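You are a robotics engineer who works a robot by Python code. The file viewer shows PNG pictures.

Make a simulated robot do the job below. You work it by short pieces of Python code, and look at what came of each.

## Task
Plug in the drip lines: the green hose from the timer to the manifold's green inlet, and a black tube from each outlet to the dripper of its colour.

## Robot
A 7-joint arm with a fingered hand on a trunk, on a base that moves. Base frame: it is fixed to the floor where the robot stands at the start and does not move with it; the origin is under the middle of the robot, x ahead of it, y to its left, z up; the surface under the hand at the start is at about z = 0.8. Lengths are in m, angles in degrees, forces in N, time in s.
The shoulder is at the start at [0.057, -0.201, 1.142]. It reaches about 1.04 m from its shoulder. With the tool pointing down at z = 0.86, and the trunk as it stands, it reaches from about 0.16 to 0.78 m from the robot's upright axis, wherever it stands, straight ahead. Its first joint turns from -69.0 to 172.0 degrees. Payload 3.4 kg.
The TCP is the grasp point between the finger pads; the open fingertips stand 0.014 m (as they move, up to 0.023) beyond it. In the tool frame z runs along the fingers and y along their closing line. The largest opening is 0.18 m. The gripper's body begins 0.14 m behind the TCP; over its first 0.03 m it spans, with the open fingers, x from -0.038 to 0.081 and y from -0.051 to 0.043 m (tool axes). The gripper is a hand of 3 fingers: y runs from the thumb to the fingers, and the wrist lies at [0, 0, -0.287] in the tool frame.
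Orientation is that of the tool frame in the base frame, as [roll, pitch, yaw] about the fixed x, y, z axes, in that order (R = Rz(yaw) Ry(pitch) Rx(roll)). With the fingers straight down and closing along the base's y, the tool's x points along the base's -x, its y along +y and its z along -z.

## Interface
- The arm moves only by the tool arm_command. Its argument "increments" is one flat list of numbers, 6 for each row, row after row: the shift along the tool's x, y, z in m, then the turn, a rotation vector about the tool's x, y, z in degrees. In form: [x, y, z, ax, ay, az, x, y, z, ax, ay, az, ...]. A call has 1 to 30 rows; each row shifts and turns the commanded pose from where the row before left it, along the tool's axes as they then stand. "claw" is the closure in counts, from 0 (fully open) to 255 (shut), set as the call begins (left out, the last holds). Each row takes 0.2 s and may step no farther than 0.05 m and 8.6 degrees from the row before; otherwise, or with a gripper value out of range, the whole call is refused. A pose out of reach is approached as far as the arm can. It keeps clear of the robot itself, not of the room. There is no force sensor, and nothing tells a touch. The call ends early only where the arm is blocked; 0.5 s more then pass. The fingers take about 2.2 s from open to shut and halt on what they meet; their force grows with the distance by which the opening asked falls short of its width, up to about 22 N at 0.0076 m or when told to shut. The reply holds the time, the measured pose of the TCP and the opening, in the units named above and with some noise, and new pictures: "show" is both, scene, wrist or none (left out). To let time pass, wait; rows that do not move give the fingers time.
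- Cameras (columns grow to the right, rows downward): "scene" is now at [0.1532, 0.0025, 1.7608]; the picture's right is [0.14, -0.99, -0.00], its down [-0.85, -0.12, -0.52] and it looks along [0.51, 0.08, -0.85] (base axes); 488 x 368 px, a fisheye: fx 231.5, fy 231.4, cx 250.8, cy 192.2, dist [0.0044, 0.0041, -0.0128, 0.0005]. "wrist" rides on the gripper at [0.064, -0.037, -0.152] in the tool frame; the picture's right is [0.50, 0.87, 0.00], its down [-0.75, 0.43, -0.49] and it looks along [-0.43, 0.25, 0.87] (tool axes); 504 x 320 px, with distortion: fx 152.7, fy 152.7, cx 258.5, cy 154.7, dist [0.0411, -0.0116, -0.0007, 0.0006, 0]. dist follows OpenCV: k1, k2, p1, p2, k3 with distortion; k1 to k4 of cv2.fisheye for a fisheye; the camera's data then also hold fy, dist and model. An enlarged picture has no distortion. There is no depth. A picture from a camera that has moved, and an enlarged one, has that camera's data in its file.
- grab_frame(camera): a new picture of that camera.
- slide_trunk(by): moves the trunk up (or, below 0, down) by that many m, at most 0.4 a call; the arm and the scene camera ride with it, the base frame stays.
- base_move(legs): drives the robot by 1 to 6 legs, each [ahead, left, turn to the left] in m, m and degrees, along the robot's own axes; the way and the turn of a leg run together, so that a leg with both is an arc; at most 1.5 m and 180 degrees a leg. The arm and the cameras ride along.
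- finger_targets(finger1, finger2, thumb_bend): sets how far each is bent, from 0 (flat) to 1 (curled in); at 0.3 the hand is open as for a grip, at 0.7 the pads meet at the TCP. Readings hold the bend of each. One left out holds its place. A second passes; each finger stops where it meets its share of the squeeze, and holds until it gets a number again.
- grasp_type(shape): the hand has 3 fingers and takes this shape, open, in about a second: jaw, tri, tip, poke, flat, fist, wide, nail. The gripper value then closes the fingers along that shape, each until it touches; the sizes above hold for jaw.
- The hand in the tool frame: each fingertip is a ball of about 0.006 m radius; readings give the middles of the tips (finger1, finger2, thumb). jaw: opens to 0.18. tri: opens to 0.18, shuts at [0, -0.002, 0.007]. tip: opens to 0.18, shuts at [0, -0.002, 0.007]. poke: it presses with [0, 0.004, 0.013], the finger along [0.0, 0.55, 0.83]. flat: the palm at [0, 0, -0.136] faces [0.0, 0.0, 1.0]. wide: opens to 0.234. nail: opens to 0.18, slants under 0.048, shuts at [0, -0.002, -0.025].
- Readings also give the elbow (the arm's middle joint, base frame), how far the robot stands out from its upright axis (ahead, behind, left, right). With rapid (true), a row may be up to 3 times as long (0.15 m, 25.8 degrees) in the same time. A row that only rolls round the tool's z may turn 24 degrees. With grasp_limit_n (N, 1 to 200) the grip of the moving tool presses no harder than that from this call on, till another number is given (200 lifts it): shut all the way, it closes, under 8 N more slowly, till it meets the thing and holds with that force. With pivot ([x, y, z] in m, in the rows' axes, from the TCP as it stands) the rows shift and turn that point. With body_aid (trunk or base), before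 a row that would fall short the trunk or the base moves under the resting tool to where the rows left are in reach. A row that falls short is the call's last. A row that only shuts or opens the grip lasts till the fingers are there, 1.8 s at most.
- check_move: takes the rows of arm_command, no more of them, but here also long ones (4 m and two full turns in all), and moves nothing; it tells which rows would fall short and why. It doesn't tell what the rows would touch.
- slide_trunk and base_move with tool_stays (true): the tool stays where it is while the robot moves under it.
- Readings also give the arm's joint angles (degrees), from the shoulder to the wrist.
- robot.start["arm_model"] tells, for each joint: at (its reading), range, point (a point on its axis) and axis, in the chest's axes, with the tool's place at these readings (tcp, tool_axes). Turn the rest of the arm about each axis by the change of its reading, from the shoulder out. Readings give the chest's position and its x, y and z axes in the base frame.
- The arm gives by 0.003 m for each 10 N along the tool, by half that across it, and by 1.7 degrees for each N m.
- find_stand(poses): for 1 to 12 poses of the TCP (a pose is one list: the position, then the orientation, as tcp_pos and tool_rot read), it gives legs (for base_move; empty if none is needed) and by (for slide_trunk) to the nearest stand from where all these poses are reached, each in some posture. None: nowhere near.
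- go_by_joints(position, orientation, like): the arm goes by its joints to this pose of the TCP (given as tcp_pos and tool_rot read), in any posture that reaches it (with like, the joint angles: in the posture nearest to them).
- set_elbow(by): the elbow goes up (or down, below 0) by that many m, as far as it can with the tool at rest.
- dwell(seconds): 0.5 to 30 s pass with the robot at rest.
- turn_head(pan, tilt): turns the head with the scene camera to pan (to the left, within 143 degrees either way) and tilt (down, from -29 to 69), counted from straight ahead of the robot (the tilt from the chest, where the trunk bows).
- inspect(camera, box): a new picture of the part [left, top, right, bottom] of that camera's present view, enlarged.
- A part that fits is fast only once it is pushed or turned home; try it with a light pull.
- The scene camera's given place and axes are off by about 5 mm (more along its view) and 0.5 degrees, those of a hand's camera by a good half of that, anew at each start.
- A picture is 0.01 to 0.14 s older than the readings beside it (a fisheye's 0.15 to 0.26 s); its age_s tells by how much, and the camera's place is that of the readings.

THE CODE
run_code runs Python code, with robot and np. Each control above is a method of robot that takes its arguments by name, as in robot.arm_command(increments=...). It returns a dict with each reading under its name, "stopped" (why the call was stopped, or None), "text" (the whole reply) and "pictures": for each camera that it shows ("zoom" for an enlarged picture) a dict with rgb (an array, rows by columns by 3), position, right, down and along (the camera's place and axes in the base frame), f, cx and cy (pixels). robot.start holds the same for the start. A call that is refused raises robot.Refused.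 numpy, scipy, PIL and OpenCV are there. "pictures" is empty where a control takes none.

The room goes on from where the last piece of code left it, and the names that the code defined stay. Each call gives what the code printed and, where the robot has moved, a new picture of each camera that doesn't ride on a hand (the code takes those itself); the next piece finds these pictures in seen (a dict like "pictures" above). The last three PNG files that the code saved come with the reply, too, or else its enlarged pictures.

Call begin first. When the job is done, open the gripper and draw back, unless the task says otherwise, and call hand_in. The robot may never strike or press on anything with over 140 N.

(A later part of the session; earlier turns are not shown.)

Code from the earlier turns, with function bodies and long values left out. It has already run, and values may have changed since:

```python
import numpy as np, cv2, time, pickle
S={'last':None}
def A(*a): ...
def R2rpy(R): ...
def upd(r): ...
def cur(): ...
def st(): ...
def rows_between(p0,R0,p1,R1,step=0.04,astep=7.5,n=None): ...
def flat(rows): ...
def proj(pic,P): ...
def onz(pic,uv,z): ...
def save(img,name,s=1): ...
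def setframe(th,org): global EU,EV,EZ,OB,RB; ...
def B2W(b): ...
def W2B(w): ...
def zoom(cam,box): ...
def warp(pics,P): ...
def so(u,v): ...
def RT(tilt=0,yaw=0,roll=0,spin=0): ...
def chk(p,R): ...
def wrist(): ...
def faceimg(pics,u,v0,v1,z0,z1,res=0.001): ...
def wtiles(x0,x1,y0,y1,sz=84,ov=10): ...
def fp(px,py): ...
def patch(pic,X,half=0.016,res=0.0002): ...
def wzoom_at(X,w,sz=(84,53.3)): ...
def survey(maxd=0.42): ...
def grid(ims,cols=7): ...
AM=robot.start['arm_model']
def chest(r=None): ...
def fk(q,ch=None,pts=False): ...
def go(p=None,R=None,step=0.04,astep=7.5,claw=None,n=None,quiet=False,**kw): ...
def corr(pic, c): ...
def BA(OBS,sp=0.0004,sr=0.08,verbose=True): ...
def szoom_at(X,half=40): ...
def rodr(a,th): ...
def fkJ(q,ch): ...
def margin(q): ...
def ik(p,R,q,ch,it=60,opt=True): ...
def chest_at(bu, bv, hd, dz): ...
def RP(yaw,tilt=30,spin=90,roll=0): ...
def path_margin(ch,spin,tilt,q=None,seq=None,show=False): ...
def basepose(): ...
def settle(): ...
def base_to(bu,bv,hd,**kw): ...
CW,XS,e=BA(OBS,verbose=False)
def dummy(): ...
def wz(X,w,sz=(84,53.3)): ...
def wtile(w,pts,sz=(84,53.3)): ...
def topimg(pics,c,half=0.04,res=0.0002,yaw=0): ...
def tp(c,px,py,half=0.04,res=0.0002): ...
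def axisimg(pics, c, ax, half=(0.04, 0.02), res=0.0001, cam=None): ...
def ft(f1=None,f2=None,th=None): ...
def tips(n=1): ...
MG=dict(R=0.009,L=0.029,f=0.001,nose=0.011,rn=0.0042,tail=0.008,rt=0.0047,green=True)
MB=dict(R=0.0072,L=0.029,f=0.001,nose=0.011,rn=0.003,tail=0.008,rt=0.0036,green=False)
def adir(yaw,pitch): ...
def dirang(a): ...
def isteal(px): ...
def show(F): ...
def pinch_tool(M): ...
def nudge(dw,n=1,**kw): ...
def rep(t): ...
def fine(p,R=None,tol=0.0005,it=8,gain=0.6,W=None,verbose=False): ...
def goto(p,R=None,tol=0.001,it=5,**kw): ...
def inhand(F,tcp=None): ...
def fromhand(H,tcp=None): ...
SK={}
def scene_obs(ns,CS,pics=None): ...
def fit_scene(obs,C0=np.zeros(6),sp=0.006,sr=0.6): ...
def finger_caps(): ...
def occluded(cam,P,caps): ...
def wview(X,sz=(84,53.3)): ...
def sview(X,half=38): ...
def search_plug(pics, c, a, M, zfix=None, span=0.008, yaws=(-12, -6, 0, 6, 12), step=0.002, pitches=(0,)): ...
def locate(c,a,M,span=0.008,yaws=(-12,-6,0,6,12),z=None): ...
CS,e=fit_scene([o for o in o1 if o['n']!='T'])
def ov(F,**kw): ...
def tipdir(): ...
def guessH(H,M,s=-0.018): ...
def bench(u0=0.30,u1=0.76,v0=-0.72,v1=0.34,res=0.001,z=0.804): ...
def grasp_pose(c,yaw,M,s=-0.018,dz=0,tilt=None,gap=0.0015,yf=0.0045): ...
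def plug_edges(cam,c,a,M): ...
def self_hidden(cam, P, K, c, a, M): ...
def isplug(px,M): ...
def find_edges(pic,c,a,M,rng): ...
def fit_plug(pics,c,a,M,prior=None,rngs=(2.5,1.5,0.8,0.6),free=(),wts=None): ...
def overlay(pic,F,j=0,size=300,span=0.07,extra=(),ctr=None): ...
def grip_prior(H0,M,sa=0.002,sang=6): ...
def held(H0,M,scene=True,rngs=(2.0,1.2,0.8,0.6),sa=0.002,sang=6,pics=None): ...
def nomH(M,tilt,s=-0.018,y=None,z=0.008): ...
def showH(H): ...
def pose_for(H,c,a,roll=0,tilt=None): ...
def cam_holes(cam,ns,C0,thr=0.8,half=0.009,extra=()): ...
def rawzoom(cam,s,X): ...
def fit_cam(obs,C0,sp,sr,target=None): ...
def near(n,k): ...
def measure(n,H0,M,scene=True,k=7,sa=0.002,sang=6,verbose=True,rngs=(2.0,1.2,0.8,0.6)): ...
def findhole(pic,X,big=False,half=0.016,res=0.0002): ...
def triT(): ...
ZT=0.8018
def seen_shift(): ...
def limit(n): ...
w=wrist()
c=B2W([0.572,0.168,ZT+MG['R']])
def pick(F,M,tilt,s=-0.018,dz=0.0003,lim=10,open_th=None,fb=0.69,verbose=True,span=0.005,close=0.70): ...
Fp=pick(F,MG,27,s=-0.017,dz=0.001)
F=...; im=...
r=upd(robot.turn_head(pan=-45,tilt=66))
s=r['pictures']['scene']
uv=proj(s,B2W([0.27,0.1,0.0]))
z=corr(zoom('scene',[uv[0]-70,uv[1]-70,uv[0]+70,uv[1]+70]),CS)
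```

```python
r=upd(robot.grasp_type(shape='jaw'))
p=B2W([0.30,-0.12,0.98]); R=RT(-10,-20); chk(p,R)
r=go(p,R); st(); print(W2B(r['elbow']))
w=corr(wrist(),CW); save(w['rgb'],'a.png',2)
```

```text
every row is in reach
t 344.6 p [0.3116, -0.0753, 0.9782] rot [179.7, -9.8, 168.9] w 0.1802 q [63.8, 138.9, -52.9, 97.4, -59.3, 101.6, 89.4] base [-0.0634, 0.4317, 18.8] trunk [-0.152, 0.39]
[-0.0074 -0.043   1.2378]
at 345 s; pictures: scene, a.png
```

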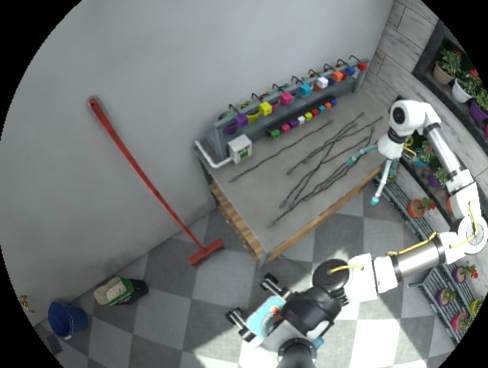

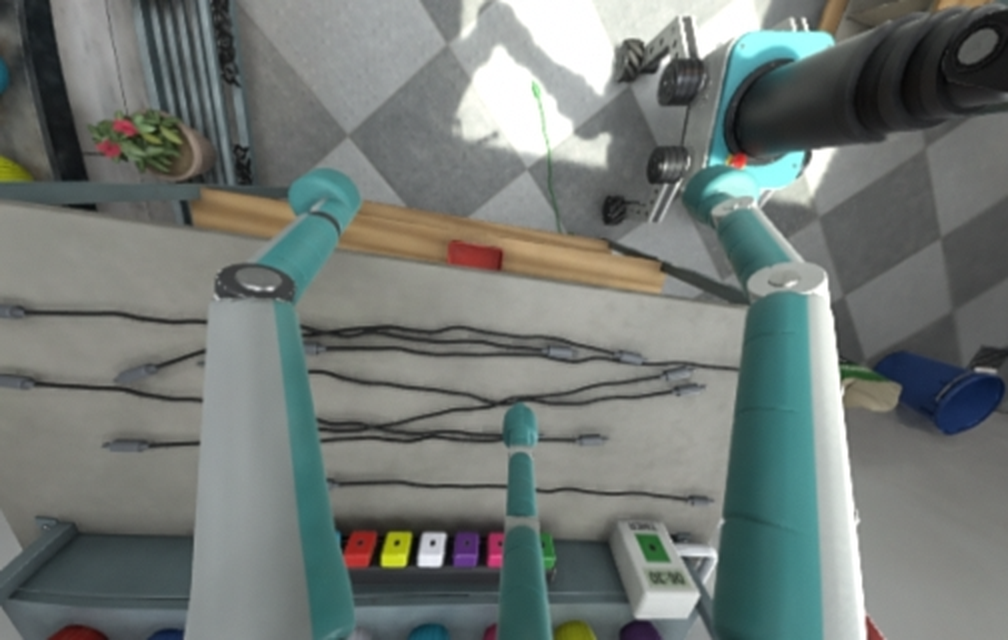

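```python
for uv in [(536,90),(548,150),(562,232)]: print(W2B(onz(w,A(*uv)/2,0.009)))
X=onz(w,A(536,90)/2,0.009); z=wz(X,wrist()); save(topimg([z],X,0.1,0.0005)[0],'a.png')
for yaw in (15,195,105,-75):
    R=RT(0,yaw); ps=[list(X+A(0,0,h))+list(R2rpy(R)) for h in (0.005,0.1)]
    r=robot.find_stand(poses=[[float(v) for v in p] for p in ps]); print(yaw,r['text'])
```

```text
[-0.0668 -0.0358  0.009 ]
[0.0851 0.034  0.009 ]
[0.3337 0.1381 0.009 ]
15 legs: [[-0.225, -0.15, 0.0]]
by: -0.1
195 legs: [[-0.225, -0.15, 0.0]]
by: -0.1
105 legs: [[-0.225, -0.15, 0.0]]
by: -0.1
-75 legs: [[-0.225, -0.15, 0.0]]
by: -0.1
at 345 s; pictures: scene, a.png
```

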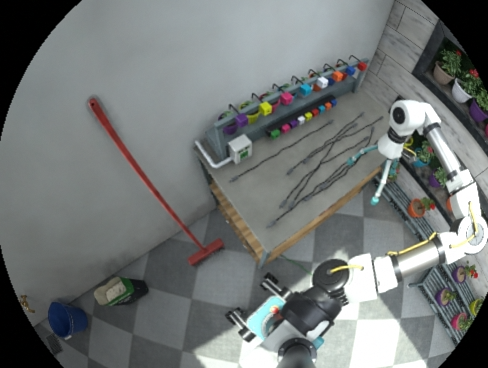

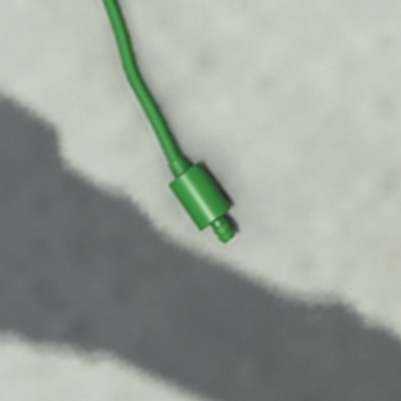

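```python
r=go(B2W([0.33,-0.05,1.0]),RT(0,0),claw=190)
r=base_to(-0.28,0.33,10)
r=upd(robot.slide_trunk(by=-0.15)); settle(); print(r['text'])
ch=chest(); Xg=B2W([-0.066,-0.036,0.009])
for yaw in (-146,34):
  for q0 in ([-40,100,0,40,0,30,0],[30,40,-60,50,-60,50,0],[10,20,0,40,0,-20,100],[10,20,0,40,0,-20,-100]):
    q,e,P=ik(Xg+A(0,0,0.005),RT(0,yaw),q0,ch,it=100); print(yaw,q.round(),round(e,4),W2B(P[3]),W2B(P[5]))
print(W2B(P[1]))
r=upd(robot.turn_head(pan=-50,tilt=60))
```

```text
base [-0.286   0.3261 10.03  ]
time: 352.4
tcp_pos: [0.0717, -0.1472, 0.852]
tool_rot: [-179.7, -0.1, -171.3]
width: 0.0474
shape: jaw
bend: [0.6, 0.6, 0.6]
fingertips: [[0.025, 0.015, 0.0068], [-0.025, 0.014, 0.0076], [0.0004, -0.0289, 0.0073]]
joint angles: [97.4, 147.5, -49.0, 111.7, -59.6, 103.8, 76.3]
elbow: [-0.2767, -0.1497, 1.0417]
trunk travel left (down, up): [-0.002, 0.541]
robot x, y, heading: [-0.333, 0.2785, 18.9]
stands out: [0.629, 0.285, 0.267, 0.648]
chest position: [-0.1725, 0.3317, 0.8945]
chest axes: [[0.7851, 0.2736, -0.5556], [-0.3256, 0.9455, 0.0055], [0.5269, 0.1766, 0.8314]]
head pan, tilt: [-45.0, 66.0]
Traceback (most recent call last):
  File "code51", line 8, in <module>
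    q,e,P=ik(Xg+A(0,0,0.005),RT(0,yaw),q0,ch,it=100); print(yaw,q.round(),round(e,4),W2B(P[3]),W2B(P[5]))
          ~~^^^^^^^^^^^^^^^^^^^^^^^^^^^^^^^^^^^^^^^^
  File "code16", line 18, in ik
    p1,R1,J,P=fkJ(q,ch); e=np.concatenate([p-p1,0.3*Rot.from_matrix(R@R1.T).as_rotvec()]); J=J.copy(); J[3:]*=0.3
              ~~~^^^^^^
  File "code16", line 9, in fkJ
    Ri=rodr(AX[i],np.radians(q[i]-Q0[i])); t=R@(PT[i]-Ri@PT[i])+t; R=R@Ri
                                  ~~^^^
IndexError: index 3 is out of bounds for axis 0 with size 3
at 353 s; pictures: scene
```

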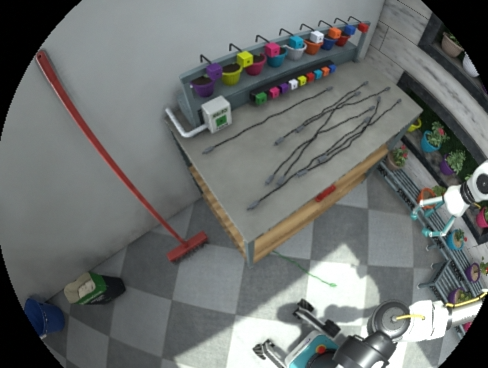

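```python
Q0=np.array(AM['at'])
for yaw in (-146,):
  for q0 in ([-40,100,0,40,0,30,0],[30,40,-60,50,-60,50,0],[10,20,0,40,0,-20,100],[10,20,0,40,0,-20,-100],[0,10,0,40,0,30,-100]):
    q,e,P=ik(Xg+A(0,0,0.005),RT(0,yaw),q0,ch,it=100); print(yaw,q.round(),round(e,4),W2B(P[3]),W2B(P[5]))
print(W2B(P[1]))
# follow a straight way down from here in my model
q=np.array(S['last']['joint angles']); p0,R0=cur()
for tgt,yaw in [((-0.05,-0.12,0.6),-60),((-0.066,-0.06,0.4),-110),((-0.066,-0.036,0.2),-146),((-0.066,-0.036,0.015),-146)]:
    q,e,P=ik(B2W(tgt),RT(0,yaw),q,ch,it=40); print(tgt,q.round(),round(e,4),W2B(P[3]))
dummy()
```

```text
-146 [-66. 119.  18. 112. -22. -58. 172.] 0.5677 [ 0.1717 -0.1306  0.8216] [0.1663 0.0615 0.5165]
-146 [  -2.   45.  -26.   71. -138.   23. -105.] 0.0 [-0.1624 -0.1178  0.6371] [-0.066  -0.0361  0.3011]
-146 [ -8.  37. -28.  81.  11. -28. 101.] 0.0 [-0.2165 -0.0856  0.6288] [-0.066  -0.0361  0.3011]
-146 [ -9.  32. -20.  82.  14. -31.  91.] 0.0 [-0.2373 -0.0639  0.6214] [-0.066  -0.0361  0.3011]
-146 [-10.  30. -17.  82.  15. -32.  86.] 0.0 [-0.2455 -0.0533  0.6178] [-0.066  -0.0361  0.3011]
[-0.0702  0.1638  0.8847]
(-0.05, -0.12, 0.6) [  67.  147. -103.  138.  -60.   34.  111.] 0.1336 [-0.201  -0.1     1.1347]
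(-0.066, -0.06, 0.4) [  39.  115. -113.  137.  -36.  -26.  144.] 0.0 [-0.0301 -0.1966  1.0175]
(-0.066, -0.036, 0.2) [-36.  66. -22. 116.  -5. -35. 139.] 0.0 [-0.1519 -0.2033  0.7968]
(-0.066, -0.036, 0.015) [ -6.  40. -33.  81.   8. -27. 109.] 0.0 [-0.2014 -0.0987  0.6338]
at 353 s; pictures: d.png
```

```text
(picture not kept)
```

```python
def jpath(q0,q1,ch=None,n=7):
    ch=ch or chest()
    for s in np.linspace(0,1,n):
        q=np.array(q0)*(1-s)+s*np.array(q1); p,R,J,P=fkJ(q,ch); print(q.round(),'tcp',W2B(p).round(2),'elbow',W2B(P[3]).round(2),'wrist',W2B(P[5]).round(2))
pt=B2W([-0.066,-0.15,0.25]); Rt=RT(0,-146)
q1,e,P=ik(pt,Rt,[-2,45,-26,71,-138,23,-105],ch,it=100); print(e)
jpath(S['last']['joint angles'],q1)
def gbj(p,R,like=None):
    a=dict(position=[float(v) for v in p],orientation=[float(v) for v in R2rpy(R)])
    if like is not None: a['like']=[float(v) for v in like]
    try: r=upd(robot.go_by_joints(**a)); st(); return r
    except robot.Refused as ex: print('refused',ex)
dummy()
```

```text
2.64805014965403e-16
[ 97. 148. -49. 112. -60. 104.  76.] tcp [ 0.05 -0.15  0.86] elbow [-0.3  -0.11  1.04] wrist [ 0.05 -0.15  1.14]
[ 73. 129. -35. 110. -69.  94.  41.] tcp [ 0.2  -0.14  0.8 ] elbow [-0.14 -0.16  1.08] wrist [ 0.21 -0.09  1.08]
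[ 50. 111. -22. 109. -79.  84.   5.] tcp [ 0.29 -0.08  0.67] elbow [-0.01 -0.2   1.01] wrist [ 0.3  -0.04  0.95]
[ 26.  93.  -8. 107. -88.  74. -30.] tcp [ 0.31 -0.    0.51] elbow [ 0.03 -0.21  0.89] wrist [ 0.32 -0.02  0.8 ]
[  2.  75.   5. 106. -98.  64. -66.] tcp [0.25 0.03 0.37] elbow [-0.03 -0.21  0.78] wrist [ 0.26 -0.04  0.65]
[ -22.   57.   19.  104. -107.   53. -101.] tcp [ 0.13 -0.02  0.27] elbow [-0.16 -0.18  0.74] wrist [ 0.12 -0.08  0.55]
[ -46.   38.   32.  102. -116.   43. -137.] tcp [-0.07 -0.15  0.25] elbow [-0.3  -0.13  0.81] wrist [-0.07 -0.15  0.54]
at 353 s; pictures: d.png
```

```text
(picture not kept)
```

```python
def chkpath(way):
    p0,R0=cur(); rows=[]
    for p,R in way:
        rows+=rows_between(p0,R0,np.array(p),R,0.15,25); p0,R0=np.array(p),R
    t=robot.check_move(increments=flat(rows))['text']; print(len(rows),'rows:',t.split('\nfingertips')[0])
way=[(B2W([0.0,-0.38,0.80]),RT(0,-20)),(B2W([0.0,-0.38,0.45]),RT(0,-60)),(B2W([-0.04,-0.25,0.25]),RT(0,-110)),(B2W([-0.066,-0.036,0.12]),RT(0,-146)),(B2W([-0.066,-0.036,0.015]),RT(0,-146))]
chkpath(way)
way2=[(p,RT(0,y)) for (p,_),y in zip(way,(30,80,150,214,214))]
chkpath(way2)
q=np.array(S['last']['joint angles'])
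for p,R in way2:
    q,e,P=ik(p,R,q,ch,it=40); print(q.round(),round(e,4),W2B(P[3]))
dummy()
```

```text
10 rows: would fall short: row 8, 9, 10 (row 8: joint 2, 7 at its end (1 is at the shoulder); short by 0.095 m and 14.0 degrees; another posture of the arm reaches the last pose; with body_aid the robot looks for a place from which the rows are in reach)
12 rows: would fall short: row 9, 10, 11, 12 (row 9: joint 2, 3 at its end (1 is at the shoulder); short by 0.005 m and 1.0 degrees; another posture of the arm reaches the last pose; with body_aid the robot looks for a place from which the rows are in reach)
[ 89. 143. -71.  77. -63.  93.   9.] 0.0 [-0.2539 -0.1302  1.0549]
[  83.  124. -116.   83.  -44.   39.  -49.] 0.0 [-0.1614 -0.194   0.9981]
[ 102.  108. -147.   92.  -37.    6. -120.] 0.1152 [-0.1081 -0.2204  0.8968]
[  53.   69. -127.   97.  -32.  -31. -163.] 0.0 [ 0.0262 -0.1748  0.726 ]
[  45.   55. -120.   71.  -39.  -22. -149.] 0.0 [ 0.0139 -0.1237  0.641 ]
at 353 s; pictures: scene, d.png
```

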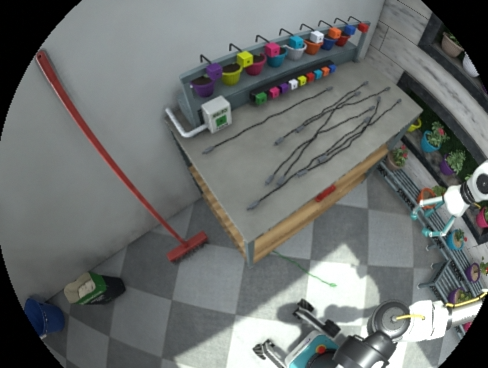

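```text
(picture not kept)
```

```python
r=go(B2W([0.02,-0.36,0.72]),RT(0,-10)); st(); print(W2B(r['elbow']))
r=upd(robot.set_elbow(by=-0.3)); st(); print(W2B(r['elbow']))
for ys in [(-60,-110,-146,-146),(80,150,214,214)]:
    chkpath([(B2W(p),RT(0,y)) for p,y in zip([(0.0,-0.34,0.45),(-0.04,-0.22,0.25),(-0.066,-0.036,0.12),(-0.066,-0.036,0.015)],ys)])
```

```text
t 354.9 p [0.0738, -0.3538, 0.7186] rot [180.0, -0.1, 179.0] w 0.0466 q [106.1, 139.4, -74.3, 86.1, -77.3, 94.6, 59.3] base [-0.3331, 0.2784, 18.9] trunk [-0.002, 0.541]
[-0.2742 -0.1519  0.9764]
t 356.2 p [0.0733, -0.3537, 0.7189] rot [-179.7, 0.0, 178.8] w 0.0466 q [132.0, 133.2, -69.6, 86.3, -98.6, 115.4, 60.2] base [-0.333, 0.2784, 18.9] trunk [-0.002, 0.541]
[-0.2533 -0.175   0.8613]
7 rows: would fall short: row 5, 6, 7 (row 5: joint 2, 7 at its end (1 is at the shoulder); short by 0.103 m and 17.0 degrees; another posture of the arm reaches the last pose; with body_aid the robot looks for a place from which the rows are in reach)
11 rows: would fall short: row 8, 9, 10, 11 (row 8: joint 2, 3 at its end (1 is at the shoulder); short by 0.016 m and 4.0 degrees; another posture of the arm reaches the last pose; with body_aid the robot looks for a place from which the rows are in reach)
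at 356 s; pictures: scene
```

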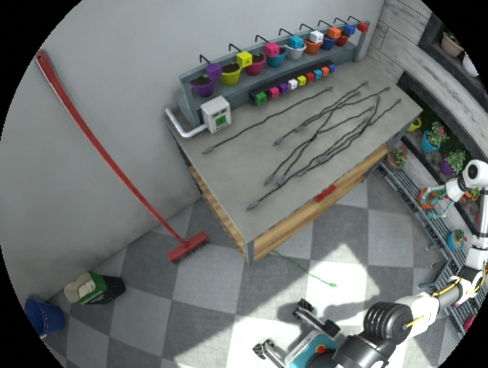

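```python
def ik_near(p,R,qg,q,ch,steps=60,k=4):
    # self-motion from q toward qg, tool held
    out=[]
    for i in range(steps):
        p1,R1,J,P=fkJ(q,ch); J=J.copy(); J[3:]*=0.3; N=np.linalg.svd(J)[2][-1]
        if out and N@Np<0: N=-N
        if not out and N@(qg-q)<0: N=-N
        Np=N; q,e,P=ik(p,R,q+N*k,ch,it=4,opt=False); out.append((q.copy(),e,P))
    return out
q=np.array(S['last']['joint angles']); p0,R0,_,_=fkJ(q,ch)
for q_,e,P in ik_near(p0,R0,A(0,70,0,86,-60,80,0),q,ch,steps=70,k=5)[::5]: print(q_.round(),round(e,3),W2B(P[3]).round(2))
dummy()
```

```text
[129. 134. -70.  86. -96. 113.  61.] 0.0 [-0.26 -0.17  0.87]
[113. 138. -73.  86. -83. 100.  60.] 0.0 [-0.27 -0.16  0.94]
[ 97. 142. -77.  87. -70.  87.  57.] 0.0 [-0.27 -0.14  1.02]
[ 82. 145. -82.  88. -56.  75.  51.] 0.0 [-0.24 -0.12  1.08]
[ 69. 147. -87.  90. -41.  65.  43.] 0.005 [-0.2  -0.1   1.13]
[ 57. 147. -92.  93. -26.  58.  33.] 0.023 [-0.15 -0.09  1.16]
[ 46. 147. -96.  96. -11.  53.  21.] 0.035 [-0.1  -0.08  1.18]
[  35.  147. -100.   99.    5.   51.    9.] 0.04 [-0.04 -0.07  1.19]
[  23.  147. -103.  102.   22.   53.   -5.] 0.038 [ 0.02 -0.06  1.19]
[   9.  147. -106.  105.   39.   58.  -19.] 0.024 [ 0.09 -0.05  1.17]
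[  -7.  147. -108.  107.   54.   68.  -30.] 0.0 [ 0.16 -0.03  1.12]
[ -23.  143. -110.  108.   66.   81.  -37.] 0.0 [ 0.21 -0.04  1.05]
[ -40.  139. -110.  109.   76.   95.  -42.] 0.0 [ 0.23 -0.06  0.97]
[ -58.  135. -109.  109.   85.  109.  -44.] 0.0 [ 0.23 -0.08  0.89]
at 356 s; pictures: d.png
```

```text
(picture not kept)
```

```python
qa=np.array(S['last']['joint angles'])
qb=A(75,138,-85,80,-50,70,30)
qe,e,P=ik(B2W([-0.066,-0.10,0.16]),RT(0,-146),[45,65,-120,85,-39,-22,-149],ch,it=60,opt=False); print(qe.round(),e)
qe2,e,P=ik(B2W([-0.066,-0.10,0.16]),RT(0,-146),[45,65,-120,85,140,22,31],ch,it=60,opt=False); print(qe2.round(),e)
jpath(qa,qb,n=4); jpath(qb,qe,n=8)
for uv in [(440,262),(470,290),(410,200),(480,330)]: print(W2B(onz(seen['scene'],uv,0.0)),W2B(onz(seen['scene'],uv,0.4)))
dummy()
```

```text
[  51.   79. -123.   96.  -43.  -23. -157.] 3.363644548913599e-16
[  84.   71. -147.  107.  164.   30.    4.] 0.030779241366373344
[132. 133. -70.  86. -99. 115.  60.] tcp [ 0.02 -0.36  0.72] elbow [-0.25 -0.18  0.86] wrist [ 0.02 -0.35  1.01]
[113. 135. -75.  84. -82. 100.  50.] tcp [ 0.03 -0.35  0.71] elbow [-0.26 -0.17  0.94] wrist [ 0.04 -0.36  0.99]
[ 94. 136. -80.  82. -66.  85.  40.] tcp [ 0.04 -0.36  0.7 ] elbow [-0.24 -0.16  1.02] wrist [ 0.05 -0.38  0.98]
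[ 75. 138. -85.  80. -50.  70.  30.] tcp [ 0.04 -0.4   0.7 ] elbow [-0.19 -0.14  1.08] wrist [ 0.05 -0.39  0.98]
[ 75. 138. -85.  80. -50.  70.  30.] tcp [ 0.04 -0.4   0.7 ] elbow [-0.19 -0.14  1.08] wrist [ 0.05 -0.39  0.98]
[ 72. 130. -90.  82. -49.  57.   3.] tcp [ 0.08 -0.39  0.6 ] elbow [-0.15 -0.17  1.06] wrist [ 0.08 -0.38  0.88]
[ 68. 121. -96.  85. -48.  43. -23.] tcp [ 0.1  -0.37  0.5 ] elbow [-0.11 -0.2   1.02] wrist [ 0.1  -0.36  0.78]
[  65.  113. -101.   87.  -47.   30.  -50.] tcp [ 0.1  -0.33  0.4 ] elbow [-0.07 -0.21  0.98] wrist [ 0.1  -0.32  0.69]
[  61.  104. -107.   89.  -46.   17.  -77.] tcp [ 0.08 -0.28  0.32] elbow [-0.04 -0.22  0.94] wrist [ 0.08 -0.27  0.6 ]
[  58.   96. -112.   92.  -45.    4. -103.] tcp [ 0.04 -0.22  0.25] elbow [-0.02 -0.22  0.89] wrist [ 0.04 -0.22  0.53]
[  54.   87. -118.   94.  -44.  -10. -130.] tcp [-0.01 -0.16  0.19] elbow [ 0.   -0.21  0.84] wrist [-0.01 -0.16  0.48]
[  51.   79. -123.   96.  -43.  -23. -157.] tcp [-0.06 -0.1   0.16] elbow [ 0.01 -0.2   0.78] wrist [-0.06 -0.1   0.45]
[-0.584  -0.8468  0.    ] [-0.3567 -0.5055  0.4   ]
[-1.0699 -0.9899  0.    ] [-0.7061 -0.6084  0.4   ]
[-0.0325 -0.9706  0.    ] [ 0.0399 -0.5945  0.4   ]
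[-1.5614 -0.9028  0.    ] [-1.0596 -0.5458  0.4   ]
at 356 s; pictures: d.png
```

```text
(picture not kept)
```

```python
def jgo(q1,n=1):
    q0=np.array(S['last']['joint angles'])
    for s in np.linspace(0,1,n+1)[1:]:
        q=q0*(1-s)+s*np.array(q1); p,R,J,P=fkJ(q,chest())
        r=gbj(p,R,q)
        if r is None or r['stopped'] or np.abs(np.array(r['joint angles'])-q).max()>35: print('stop at',s,q.round()); return False
    return True
ok=jgo(qb,1) and jgo(qe,3)
r=upd(robot.turn_head(pan=-60,tilt=65))
print(r['text'])
```

```text
t 359.2 p [0.1022, -0.3868, 0.6958] rot [-179.5, -1.3, -164.3] w 0.0466 q [74.3, 138.9, -84.9, 80.7, -49.0, 69.8, 29.6] base [-0.3331, 0.2784, 18.9] trunk [-0.002, 0.541]
t 361.1 p [0.1478, -0.3382, 0.4654] rot [179.4, -2.0, -93.6] w 0.0466 q [64.5, 119.9, -96.9, 87.3, -45.6, 37.8, -33.2] base [-0.3331, 0.2785, 18.9] trunk [-0.002, 0.541]
t 363.7 p [0.0889, -0.2329, 0.2712] rot [178.6, -0.1, -24.8] w 0.0466 q [60.0, 99.8, -111.0, 91.8, -48.7, 8.3, -91.4] base [-0.3331, 0.2784, 18.9] trunk [-0.002, 0.541]
t 365.6 p [-0.0484, -0.1068, 0.1604] rot [-179.9, 0.2, 43.0] w 0.0466 q [51.9, 79.3, -124.6, 97.6, -41.3, -24.0, -158.9] base [-0.3331, 0.2784, 18.9] trunk [-0.002, 0.541]
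time: 366.7
tcp_pos: [-0.0482, -0.1067, 0.1604]
tool_rot: [-179.8, 0.2, 42.9]
width: 0.0466
shape: jaw
bend: [0.6, 0.6, 0.6]
fingertips: [[0.025, 0.015, 0.0068], [-0.025, 0.014, 0.0076], [0.0004, -0.0289, 0.0073]]
joint angles: [52.0, 79.3, -124.5, 97.6, -41.3, -23.8, -158.8]
elbow: [0.0402, -0.1946, 0.7862]
trunk travel left (down, up): [-0.002, 0.541]
robot x, y, heading: [-0.3331, 0.2784, 18.9]
stands out: [0.641, 0.284, 0.267, 0.648]
chest position: [-0.1719, 0.3326, 0.8958]
chest axes: [[0.7849, 0.274, -0.5558], [-0.3257, 0.9454, 0.0061], [0.5271, 0.1762, 0.8313]]
head pan, tilt: [-60.1, 65.0]
at 367 s; pictures: scene
```

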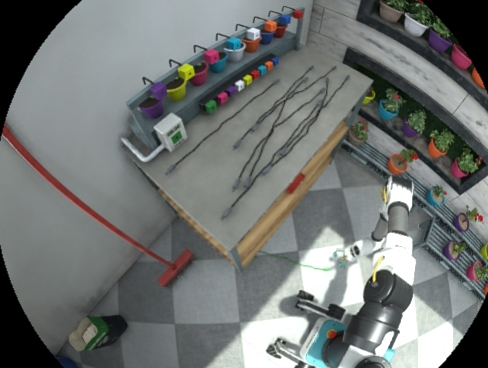

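```python
ZB=ZT; ZT=0.0
r=go(B2W([-0.062,-0.045,0.08]),RT(0,-146)); st()
c=B2W([-0.066,-0.036,0.009])+0.014*adir(-146,0)
F=locate(c,adir(-146,0),MG,span=0.016,yaws=range(-16,17,8),z=wview(c-0.01*adir(-146,0),(120,76))); show(F)
im=[overlay(F['pic'],F)]
if F['n'][0]>30:
    Fp=pick(F,MG,0,s=-0.0145,dz=0.0,lim=12,fb=0.685); st()
    if Fp is not None:
        H0=nomH(MG,0,s=-0.0145); F=held(H0,MG,scene=False); show(F); showH(F['H']); im+=ov(F); H=F['H']
        r=nudge(0.05*EZ,3); settle(); print(S['last']['fingertips']); F=held(H,MG,scene=False); show(F); showH(F['H']); im+=ov(F); H=F['H']
ZT=ZB
save(np.hstack(im),'a.png',1.3)
```

```text
t 368.6 p [-0.0555, -0.0557, 0.0804] rot [180.0, -0.3, 42.9] w 0.0466 q [49.0, 64.9, -123.5, 87.4, -35.7, -27.3, -157.2] base [-0.3331, 0.2784, 18.9] trunk [-0.002, 0.541]
c [-0.0728 -0.0415  0.0118] ang [-140.95   -0.44] n [71] rms 1.07 sd [0.07 0.13 0.51 0.19 0.86] []
c [-0.0705 -0.0429  0.014 ] ang [-140.68   -0.5 ] n [69] rms 1.27 sd [0.1  0.15 0.38 0.2  0.87] []
pick err tool mm [0.4 0.1 0.2] dz -0.2
[0.68, 0.68, 0.66] [[0.009, 0.0065, 0.0066], [-0.0099, 0.0063, 0.0075], [0.0001, -0.0206, 0.0103]] 375.2
t 375.2 p [-0.0446, -0.0502, 0.018] rot [-179.9, 0.1, 48.4] w 0.0144 q [46.5, 55.9, -120.9, 72.2, -38.7, -20.9, -155.3] base [-0.3331, 0.2785, 18.9] trunk [-0.002, 0.541]
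c [-0.0695 -0.0458  0.0145] ang [-140.1     2.78] n [45] rms 0.83 sd [0.1  0.15 0.3  0.17 0.62] []
H [-15.6  -8.9   3.5] yaw 0.4 tilt -2.7
[[0.0101, 0.005, 0.0076], [-0.0096, 0.005, 0.0074], [0.0002, -0.0224, 0.0108]]
c [-0.0684 -0.0453  0.0637] ang [-139.5     7.46] n [50] rms 0.82 sd [0.07 0.11 0.26 0.16 0.57] []
H [-14.6  -7.9   1.8] yaw 1.0 tilt -7.4
at 377 s; pictures: scene, a.png
```

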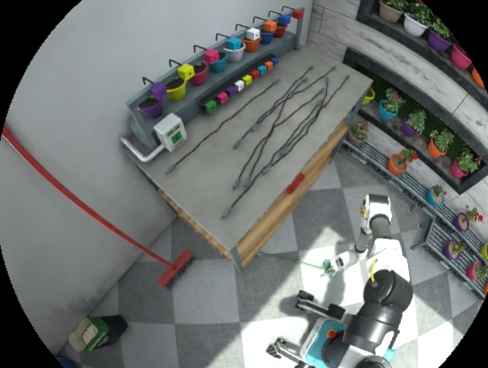

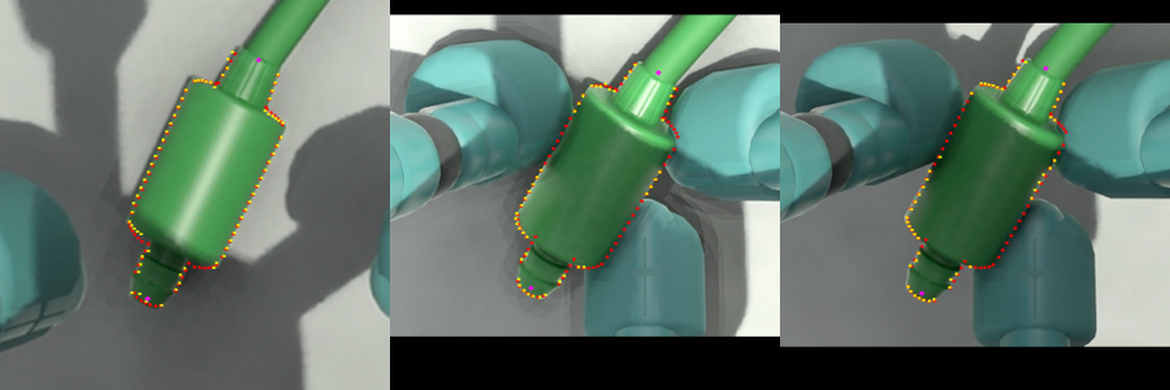

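```python
r=go(B2W([-0.066,-0.10,0.16]),RT(0,-146),step=0.04)
ok=jgo(qb,3)
print(S['last']['fingertips'])
if ok:
    r=upd(robot.slide_trunk(by=0.35)); st(); print(r['fingertips'])
    F=held(H,MG,scene=False,sang=20,rngs=(3,2,1.2,0.8)); show(F); showH(F['H']); H=F['H']
    w=wrist()
    save(np.hstack([overlay(F['pics'][0],F,size=320),w['rgb']]),'a.png',1.2)
```

```text
t 380.7 p [0.0923, -0.2298, 0.2705] rot [178.7, -0.4, -23.8] w 0.0066 q [55.0, 99.4, -107.2, 92.4, -44.8, 6.8, -95.3] base [-0.3331, 0.2784, 18.9] trunk [-0.002, 0.541]
t 382.6 p [0.1527, -0.3384, 0.4626] rot [179.2, -2.1, -93.0] w 0.0065 q [64.4, 119.0, -96.6, 86.7, -46.4, 37.8, -32.8] base [-0.3331, 0.2784, 18.9] trunk [-0.002, 0.541]
t 385.0 p [0.1008, -0.3885, 0.6978] rot [-179.4, -1.3, -164.4] w 0.0065 q [72.8, 139.4, -85.4, 80.9, -47.3, 69.0, 28.6] base [-0.3331, 0.2784, 18.9] trunk [-0.002, 0.541]
[[0.0092, 0.005, 0.0077], [-0.009, 0.0047, 0.0072], [-0.0001, -0.0143, 0.009]]
t 389.8 p [0.1, -0.3889, 1.0466] rot [-179.2, -1.2, -164.4] w 0.0065 q [24.9, 128.6, -67.5, 76.5, -44.9, 68.3, 41.1] base [-0.3331, 0.2784, 18.9] trunk [-0.352, 0.191]
[[0.0092, 0.005, 0.0077], [-0.009, 0.0047, 0.0072], [-0.0001, -0.0143, 0.009]]
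c [ 0.0542 -0.4027  1.0403] ang [6.85 6.73] n [0] rms 9.00 sd [ 2.04  0.98  4.95  2.02 17.37] []
H [-15.1  -4.7   6.1] yaw 0.0 tilt -7.9
at 390 s; pictures: scene, a.png
```

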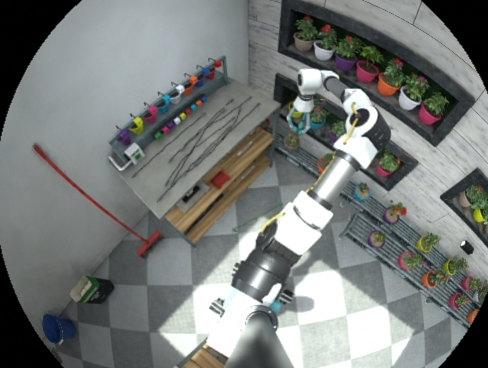

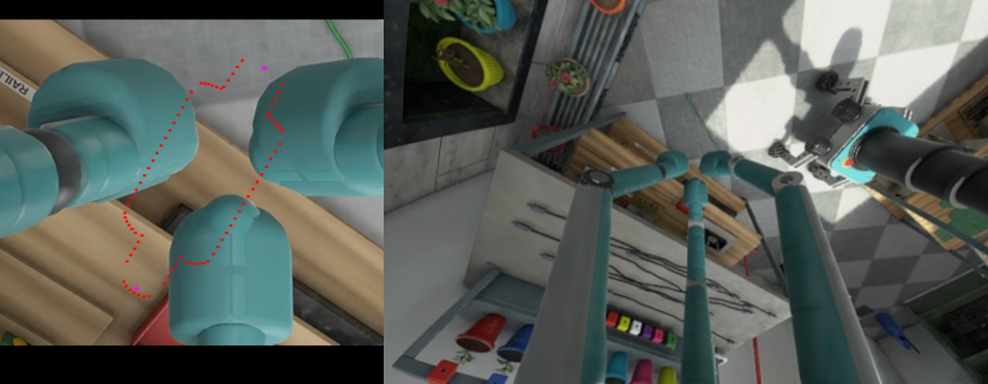

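```python
def area(u0,u1,v0,v1,z,res):
    return bench(u0,u1,v0,v1,res,z)
r=go(B2W([0.25,-0.1,1.05]),RT(0,0)); st()
r=upd(robot.turn_head(pan=-35,tilt=65))
save(area(-0.3,0.5,-0.7,0.6,0.005,0.0015),'o.png')
```

```text
t 392.4 p [0.2617, -0.0595, 1.0511] rot [179.9, -0.4, -170.7] w 0.0065 q [-12.4, 134.5, -18.6, 92.2, -41.3, 61.3, 87.0] base [-0.3329, 0.2785, 18.9] trunk [-0.352, 0.191]
at 394 s; pictures: scene, o.png
```

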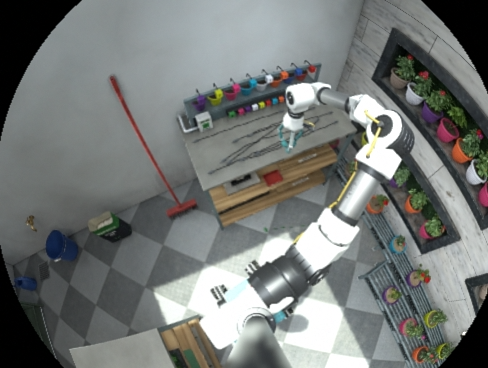

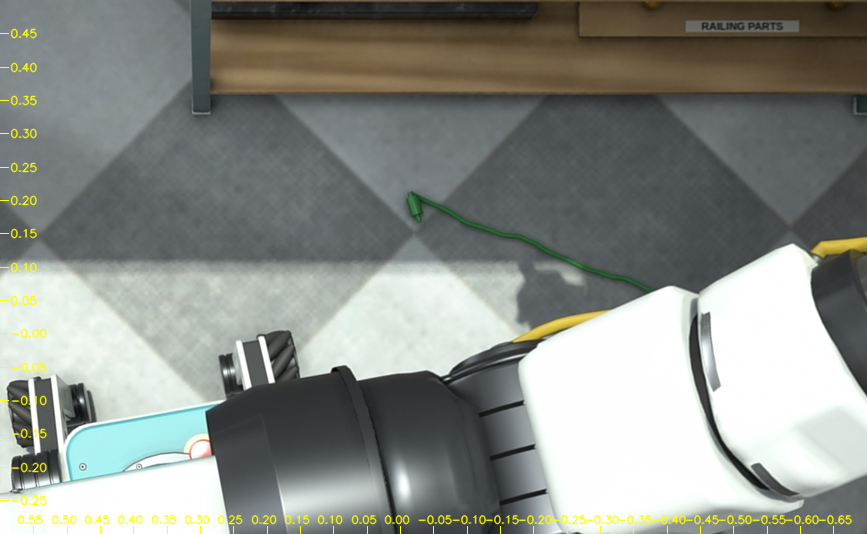

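```python
r=go(B2W([0.25,-0.05,1.2]),RT(0,40))
r=upd(robot.slide_trunk(by=-0.2))
r=base_to(-0.08,0.47,10); st()
r=upd(robot.turn_head(pan=-30,tilt=55))
ft(0.55,0.55,0.55)
c=B2W([0.413,0.25,ZT+0.0072]); views=[]
for b,o in [((0.42,0.20,0.87),(0,90)),((0.42,0.245,0.85),(0,20)),((0.39,0.24,0.85),(-10,140))]:
    r=goto(B2W(b),RT(*o),tol=0.003)
    if not r['ok']: break
    st(); views.append(wview(c-0.01*EV))
cc,aa,sc=search_plug(views,c,adir(90,0),MB,span=0.012); print(W2B(cc),dirang(aa),sc)
F=fit_plug(views,cc,aa,MB,free=('R','L','nose','rn')); show(F)
for p in views: show(fit_plug([p],F['c'],F['a'],F['M']))
save(np.vstack([np.hstack(ov(F,size=400,span=0.06)),np.hstack([axisimg([v],F['c']-0.012*F['a'],F['a'],(0.03,0.01))[0] for v in views[1:]])]),'a.png')
```

```text
base [-0.0789  0.4767 10.23  ]
t 402.6 p [0.4351, 0.1655, 1.0035] rot [-180.0, -0.1, -130.8] w 0.0065 q [22.8, 133.5, -11.4, 96.1, -47.4, 84.8, 56.5] base [-0.1517, 0.4592, 19.1] trunk [-0.153, 0.39]
t 407.5 p [0.3848, 0.2626, 0.8718] rot [-179.8, -0.1, -81.1] w 0.0541 q [14.2, 123.9, -1.7, 117.7, -60.9, 72.3, 33.3] base [-0.1516, 0.4588, 19.1] trunk [-0.153, 0.39]
t 410.0 p [0.3756, 0.3066, 0.8485] rot [-180.0, 0.0, -151.1] w 0.0541 q [5.8, 133.5, -0.1, 120.8, -55.6, 60.5, 105.5] base [-0.1515, 0.4589, 19.1] trunk [-0.153, 0.39]
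t 413.8 p [0.3491, 0.2974, 0.8509] rot [180.0, -10.2, -30.9] w 0.0541 q [6.5, 120.3, 14.0, 130.7, -75.3, 74.5, 6.0] base [-0.1516, 0.4588, 19.1] trunk [-0.153, 0.39]
[0.411 0.249 0.809] (np.float64(96.00000000000001), np.float64(0.0)) 12.381860103660072
c [0.4119 0.2491 0.8055] ang [93.22 -0.31] n [69, 73, 83] rms 0.93 sd [0.03 0.03 0.08 0.08 0.31 0.02 0.05 0.07 0.05] [ 6.8572 28.1296 11.9246  2.76  ]
c [0.4118 0.249  0.8058] ang [93.38 -1.51] n [71] rms 0.84 sd [0.11 0.28 0.5  0.19 0.76] []
c [0.4133 0.2519 0.7982] ang [93.15  0.43] n [80] rms 1.23 sd [0.09 0.13 0.42 0.23 0.86] []
c [0.4123 0.2492 0.806 ] ang [93.05 -0.34] n [83] rms 0.73 sd [0.07 0.04 0.37 0.18 0.87] []
at 414 s; pictures: scene, a.png
```

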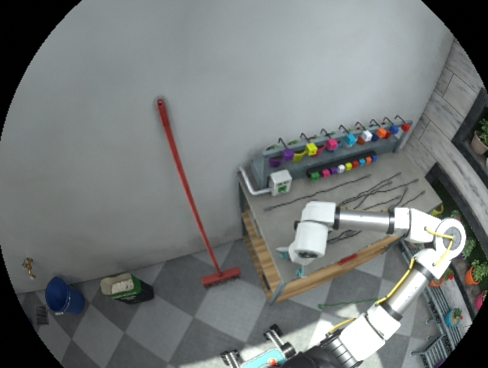

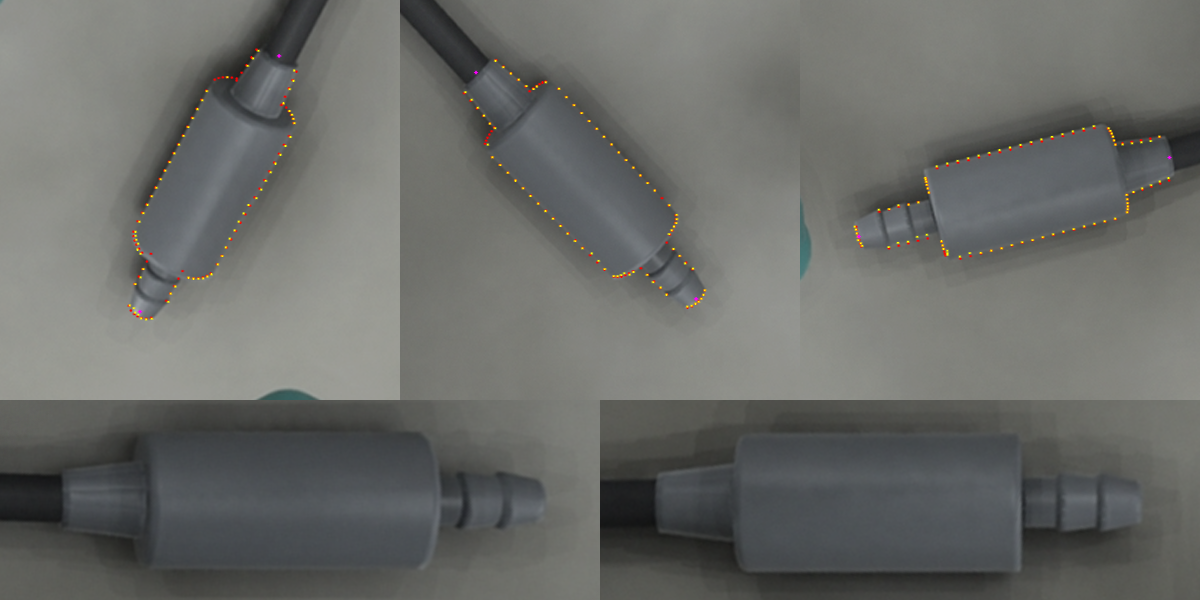

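```python
MB.update(R=0.0069,L=0.028,f=0.001,nose=0.012,rn=0.0027,rtip=0.0021,rt0=0.0038,rt1=0.003)
Fb=F
ft(0.69,0.69,0.62)
R=RT(0,93); r=goto(B2W([0.455,0.25,0.85]),R,tol=0.002); r=goto(B2W([0.455,0.25,0.820]),R,step=0.015); st()
for i in range(9):
    r=nudge(-0.0015*EZ); p,R1=cur(); T=np.array(r['fingertips']); print(i,round(0.82-0.0015*(i+1),4),round(p[2],4),((T@R1.T+p)[:,2]-0.006).round(4),T[:,2],r['stopped'])
    if i==8:
        z=wview(p+0.007*R1[:,2]); zs=sview(p,24)
r=nudge(0.04*EZ,2); save(np.hstack([cv2.resize(z['rgb'],(770,488)),zs['rgb']]),'a.png')
```

```text
t 418.9 p [0.4105, 0.317, 0.8194] rot [-180.0, 0.3, -78.3] w 0.0149 q [-6.4, 125.9, 12.2, 114.9, -63.6, 65.3, 37.4] base [-0.1515, 0.4589, 19.1] trunk [-0.153, 0.39]
0 0.8185 0.8178 [0.8043 0.805  0.8046] [0.0075 0.0068 0.0072] None
1 0.817 0.8175 [0.804  0.8047 0.8043] [0.0075 0.0068 0.0072] None
2 0.8155 0.8172 [0.8037 0.8044 0.804 ] [0.0075 0.0068 0.0072] None
3 0.814 0.8148 [0.8013 0.802  0.8016] [0.0075 0.0068 0.0072] None
4 0.8125 0.8147 [0.8012 0.8019 0.8015] [0.0075 0.0068 0.0072] None
5 0.811 0.8148 [0.8013 0.8013 0.8016] [0.0075 0.0075 0.0072] None
6 0.8095 0.8152 [0.8009 0.8006 0.802 ] [0.0083 0.0086 0.0072] None
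7 0.808 0.8151 [0.8008 0.8005 0.8019] [0.0083 0.0086 0.0072] None
8 0.8065 0.814 [0.8012 0.8008 0.8009] [0.0068 0.0072 0.0072] None
at 425 s; pictures: scene, a.png
```

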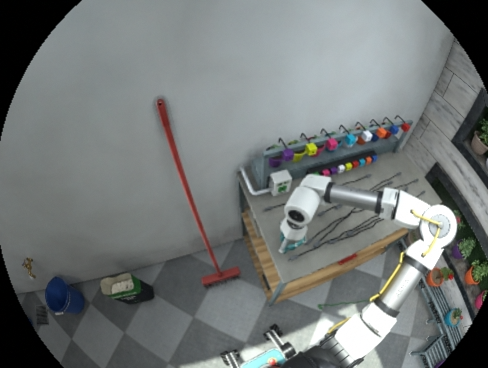

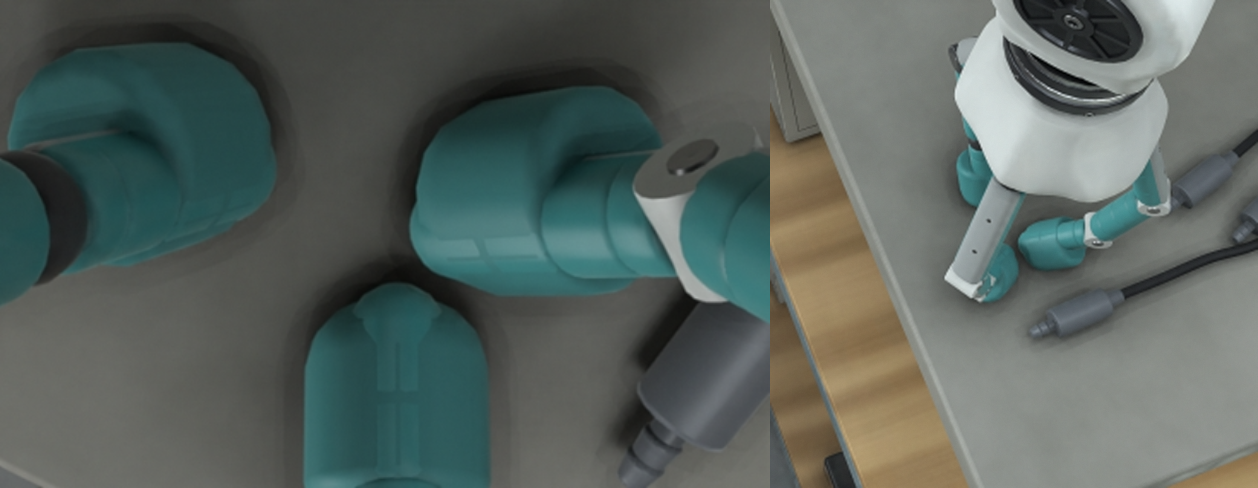

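```python
ZTOUCH=0.8150
def trial(F,dz=0.0005,lim=5,mode='ft',tilt=0,dur=(0.5,3,5,8),fb=0.69,s=-0.016,close=0.70,show_=True):
    M=MB; c=F['c'].copy(); c[2]=ZT+M['R']; yaw=dirang(F['a'])[0]
    if mode=='ft': ft(fb,fb,0.61); yf=0.5*(0.007+(0.70-fb)*0.22); gap=0.0015
    else:
        upd(robot.grasp_type(shape=mode)); upd(robot.arm_command(increments=[0]*6,claw=205)); yf=0.0085; gap=0
    zoff=-0.032 if mode=='nail' else 0
    p,R=grasp_pose(c,yaw,M,s=s,tilt=tilt,yf=yf,gap=gap); p[2]=ZTOUCH+dz+zoff+0.007*np.sin(np.radians(tilt))
    goto(p+0.02*EZ,R,tol=0.003,it=1)
    F=locate(c,adir(yaw,0),M,span=0.005,yaws=(-6,-3,0,3,6)); c=F['c'].copy(); yaw=dirang(F['a'])[0]
    p,R=grasp_pose(c,yaw,M,s=s,tilt=tilt,yf=yf,gap=gap); p[2]=ZTOUCH+dz+zoff+0.007*np.sin(np.radians(tilt))
    goto(p+0.004*EZ,R,step=0.01,tol=0.001,it=2); goto(p,R,tol=0.0006,step=0.005,it=6,grasp_limit_n=lim)
    print('== ',mode,'lim',lim,'dz',dz,'tilt',tilt,'z-touch',round((cur()[0][2]-ZTOUCH-zoff)*1000,1))
    H0=inhand(dict(c=F['c']+gap*np.cross(EZ,F['a']),a=F['a']))
    if mode=='ft': ft(None,None,close)
    else: upd(robot.arm_command(increments=[0]*6,claw=255))
    t0=S['last']['time']; ims=[]
    def rec(H0):
        c1,a1=fromhand(H0); m=c1-0.008*a1; pics=[wview(m),sview(m,30)]
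        F=fit_plug(pics,c1,a1,M,prior=lambda cc,aa:list((cc-c1)/0.003)+list((aa-a1)/0.1),rngs=(2,1.2,0.8)); H=inhand(F); T=np.array(S['last']['fingertips'])*1000
        q=H[0]-H[1]*H[0][0]/H[1][0]
        print('t %.1f'%(S['last']['time']-t0),'axis@x0 y %.1f z %.1f'%(q[1]*1000,q[2]*1000),'tips y',T[:,1],'z',T[:,2],'n',F['n'],end=' '); showH(H); ims.append(overlay(pics[0],F,0,size=240,span=0.06)); return H,F
    H,F=rec(H0); nudge(0.015*EZ,2)
    for d in dur:
        upd(robot.dwell(seconds=d)); H,F=rec(H)
    nudge(-0.014*EZ,2)
    if mode=='ft': ft(None,None,0.6)
    else: upd(robot.arm_command(increments=[0]*6,claw=200))
    c1,a1=fromhand(H); nudge(0.03*EZ,2); settle()
    F=locate(c1,a1,M,span=0.012)
    return F,np.hstack(ims)
Fb,i1=trial(Fb,dz=0.0007,lim=5)
Fb,i2=trial(Fb,dz=0.0007,lim=200)
save(np.vstack([i1,i2]),'a.png')
```

```text
==  ft lim 5 dz 0.0007 tilt 0 z-touch 0.2
t 0.0 axis@x0 y -8.1 z 9.3 tips y [  4.1   4.2 -23.5] z [6.  7.7 9.8] n [57, 29] H [-15.5  -8.1   9.9] yaw -0.2 tilt 2.1
t 1.4 axis@x0 y -7.6 z 9.8 tips y [  4.1   4.2 -22. ] z [6.  7.7 8.7] n [28, 25] H [-13.5  -7.8  12.7] yaw -1.0 tilt 12.1
t 4.4 axis@x0 y -7.1 z 10.9 tips y [  4.1   4.2 -22. ] z [6.  7.7 8.7] n [30, 20] H [-13.4  -7.7  13.6] yaw -2.7 tilt 11.5
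t 9.4 axis@x0 y -7.1 z 10.8 tips y [  4.1   4.2 -22. ] z [6.  7.7 8.7] n [27, 21] H [-13.4  -7.6  13.5] yaw -2.3 tilt 11.3
t 17.4 axis@x0 y -7.1 z 10.8 tips y [  4.1   4.2 -22. ] z [6.  7.7 8.7] n [29, 21] H [-13.3  -7.6  13.6] yaw -2.5 tilt 12.0
==  ft lim 200 dz 0.0007 tilt 0 z-touch 1.0
t 0.0 axis@x0 y -8.7 z 10.0 tips y [  8.3   7.7 -13.3] z [ 8.8  6.2 10.3] n [32, 12] H [-17.6  -7.8   9.4] yaw 3.2 tilt -2.1
t 1.4 axis@x0 y -8.9 z 8.8 tips y [  7.1   7.  -14.3] z [ 7.5  6.8 10.2] n [31, 10] H [-17.3  -7.4  11.3] yaw 5.1 tilt 8.1
t 4.4 axis@x0 y -9.3 z 6.7 tips y [  7.1   7.  -14.3] z [ 7.5  6.8 10.2] n [33, 13] H [-16.1  -7.6  10. ] yaw 6.0 tilt 11.4
t 9.4 axis@x0 y -9.5 z 6.0 tips y [  7.1   7.  -14.3] z [ 7.5  6.8 10.2] n [32, 12] H [-16.   -7.7  10.1] yaw 6.2 tilt 14.4
t 17.4 axis@x0 y -9.4 z 6.3 tips y [  7.1   7.  -14.3] z [ 7.5  6.8 10.2] n [31, 16] H [-16.1  -7.6  10.3] yaw 6.1 tilt 14.0
at 484 s; pictures: scene, a.png
```

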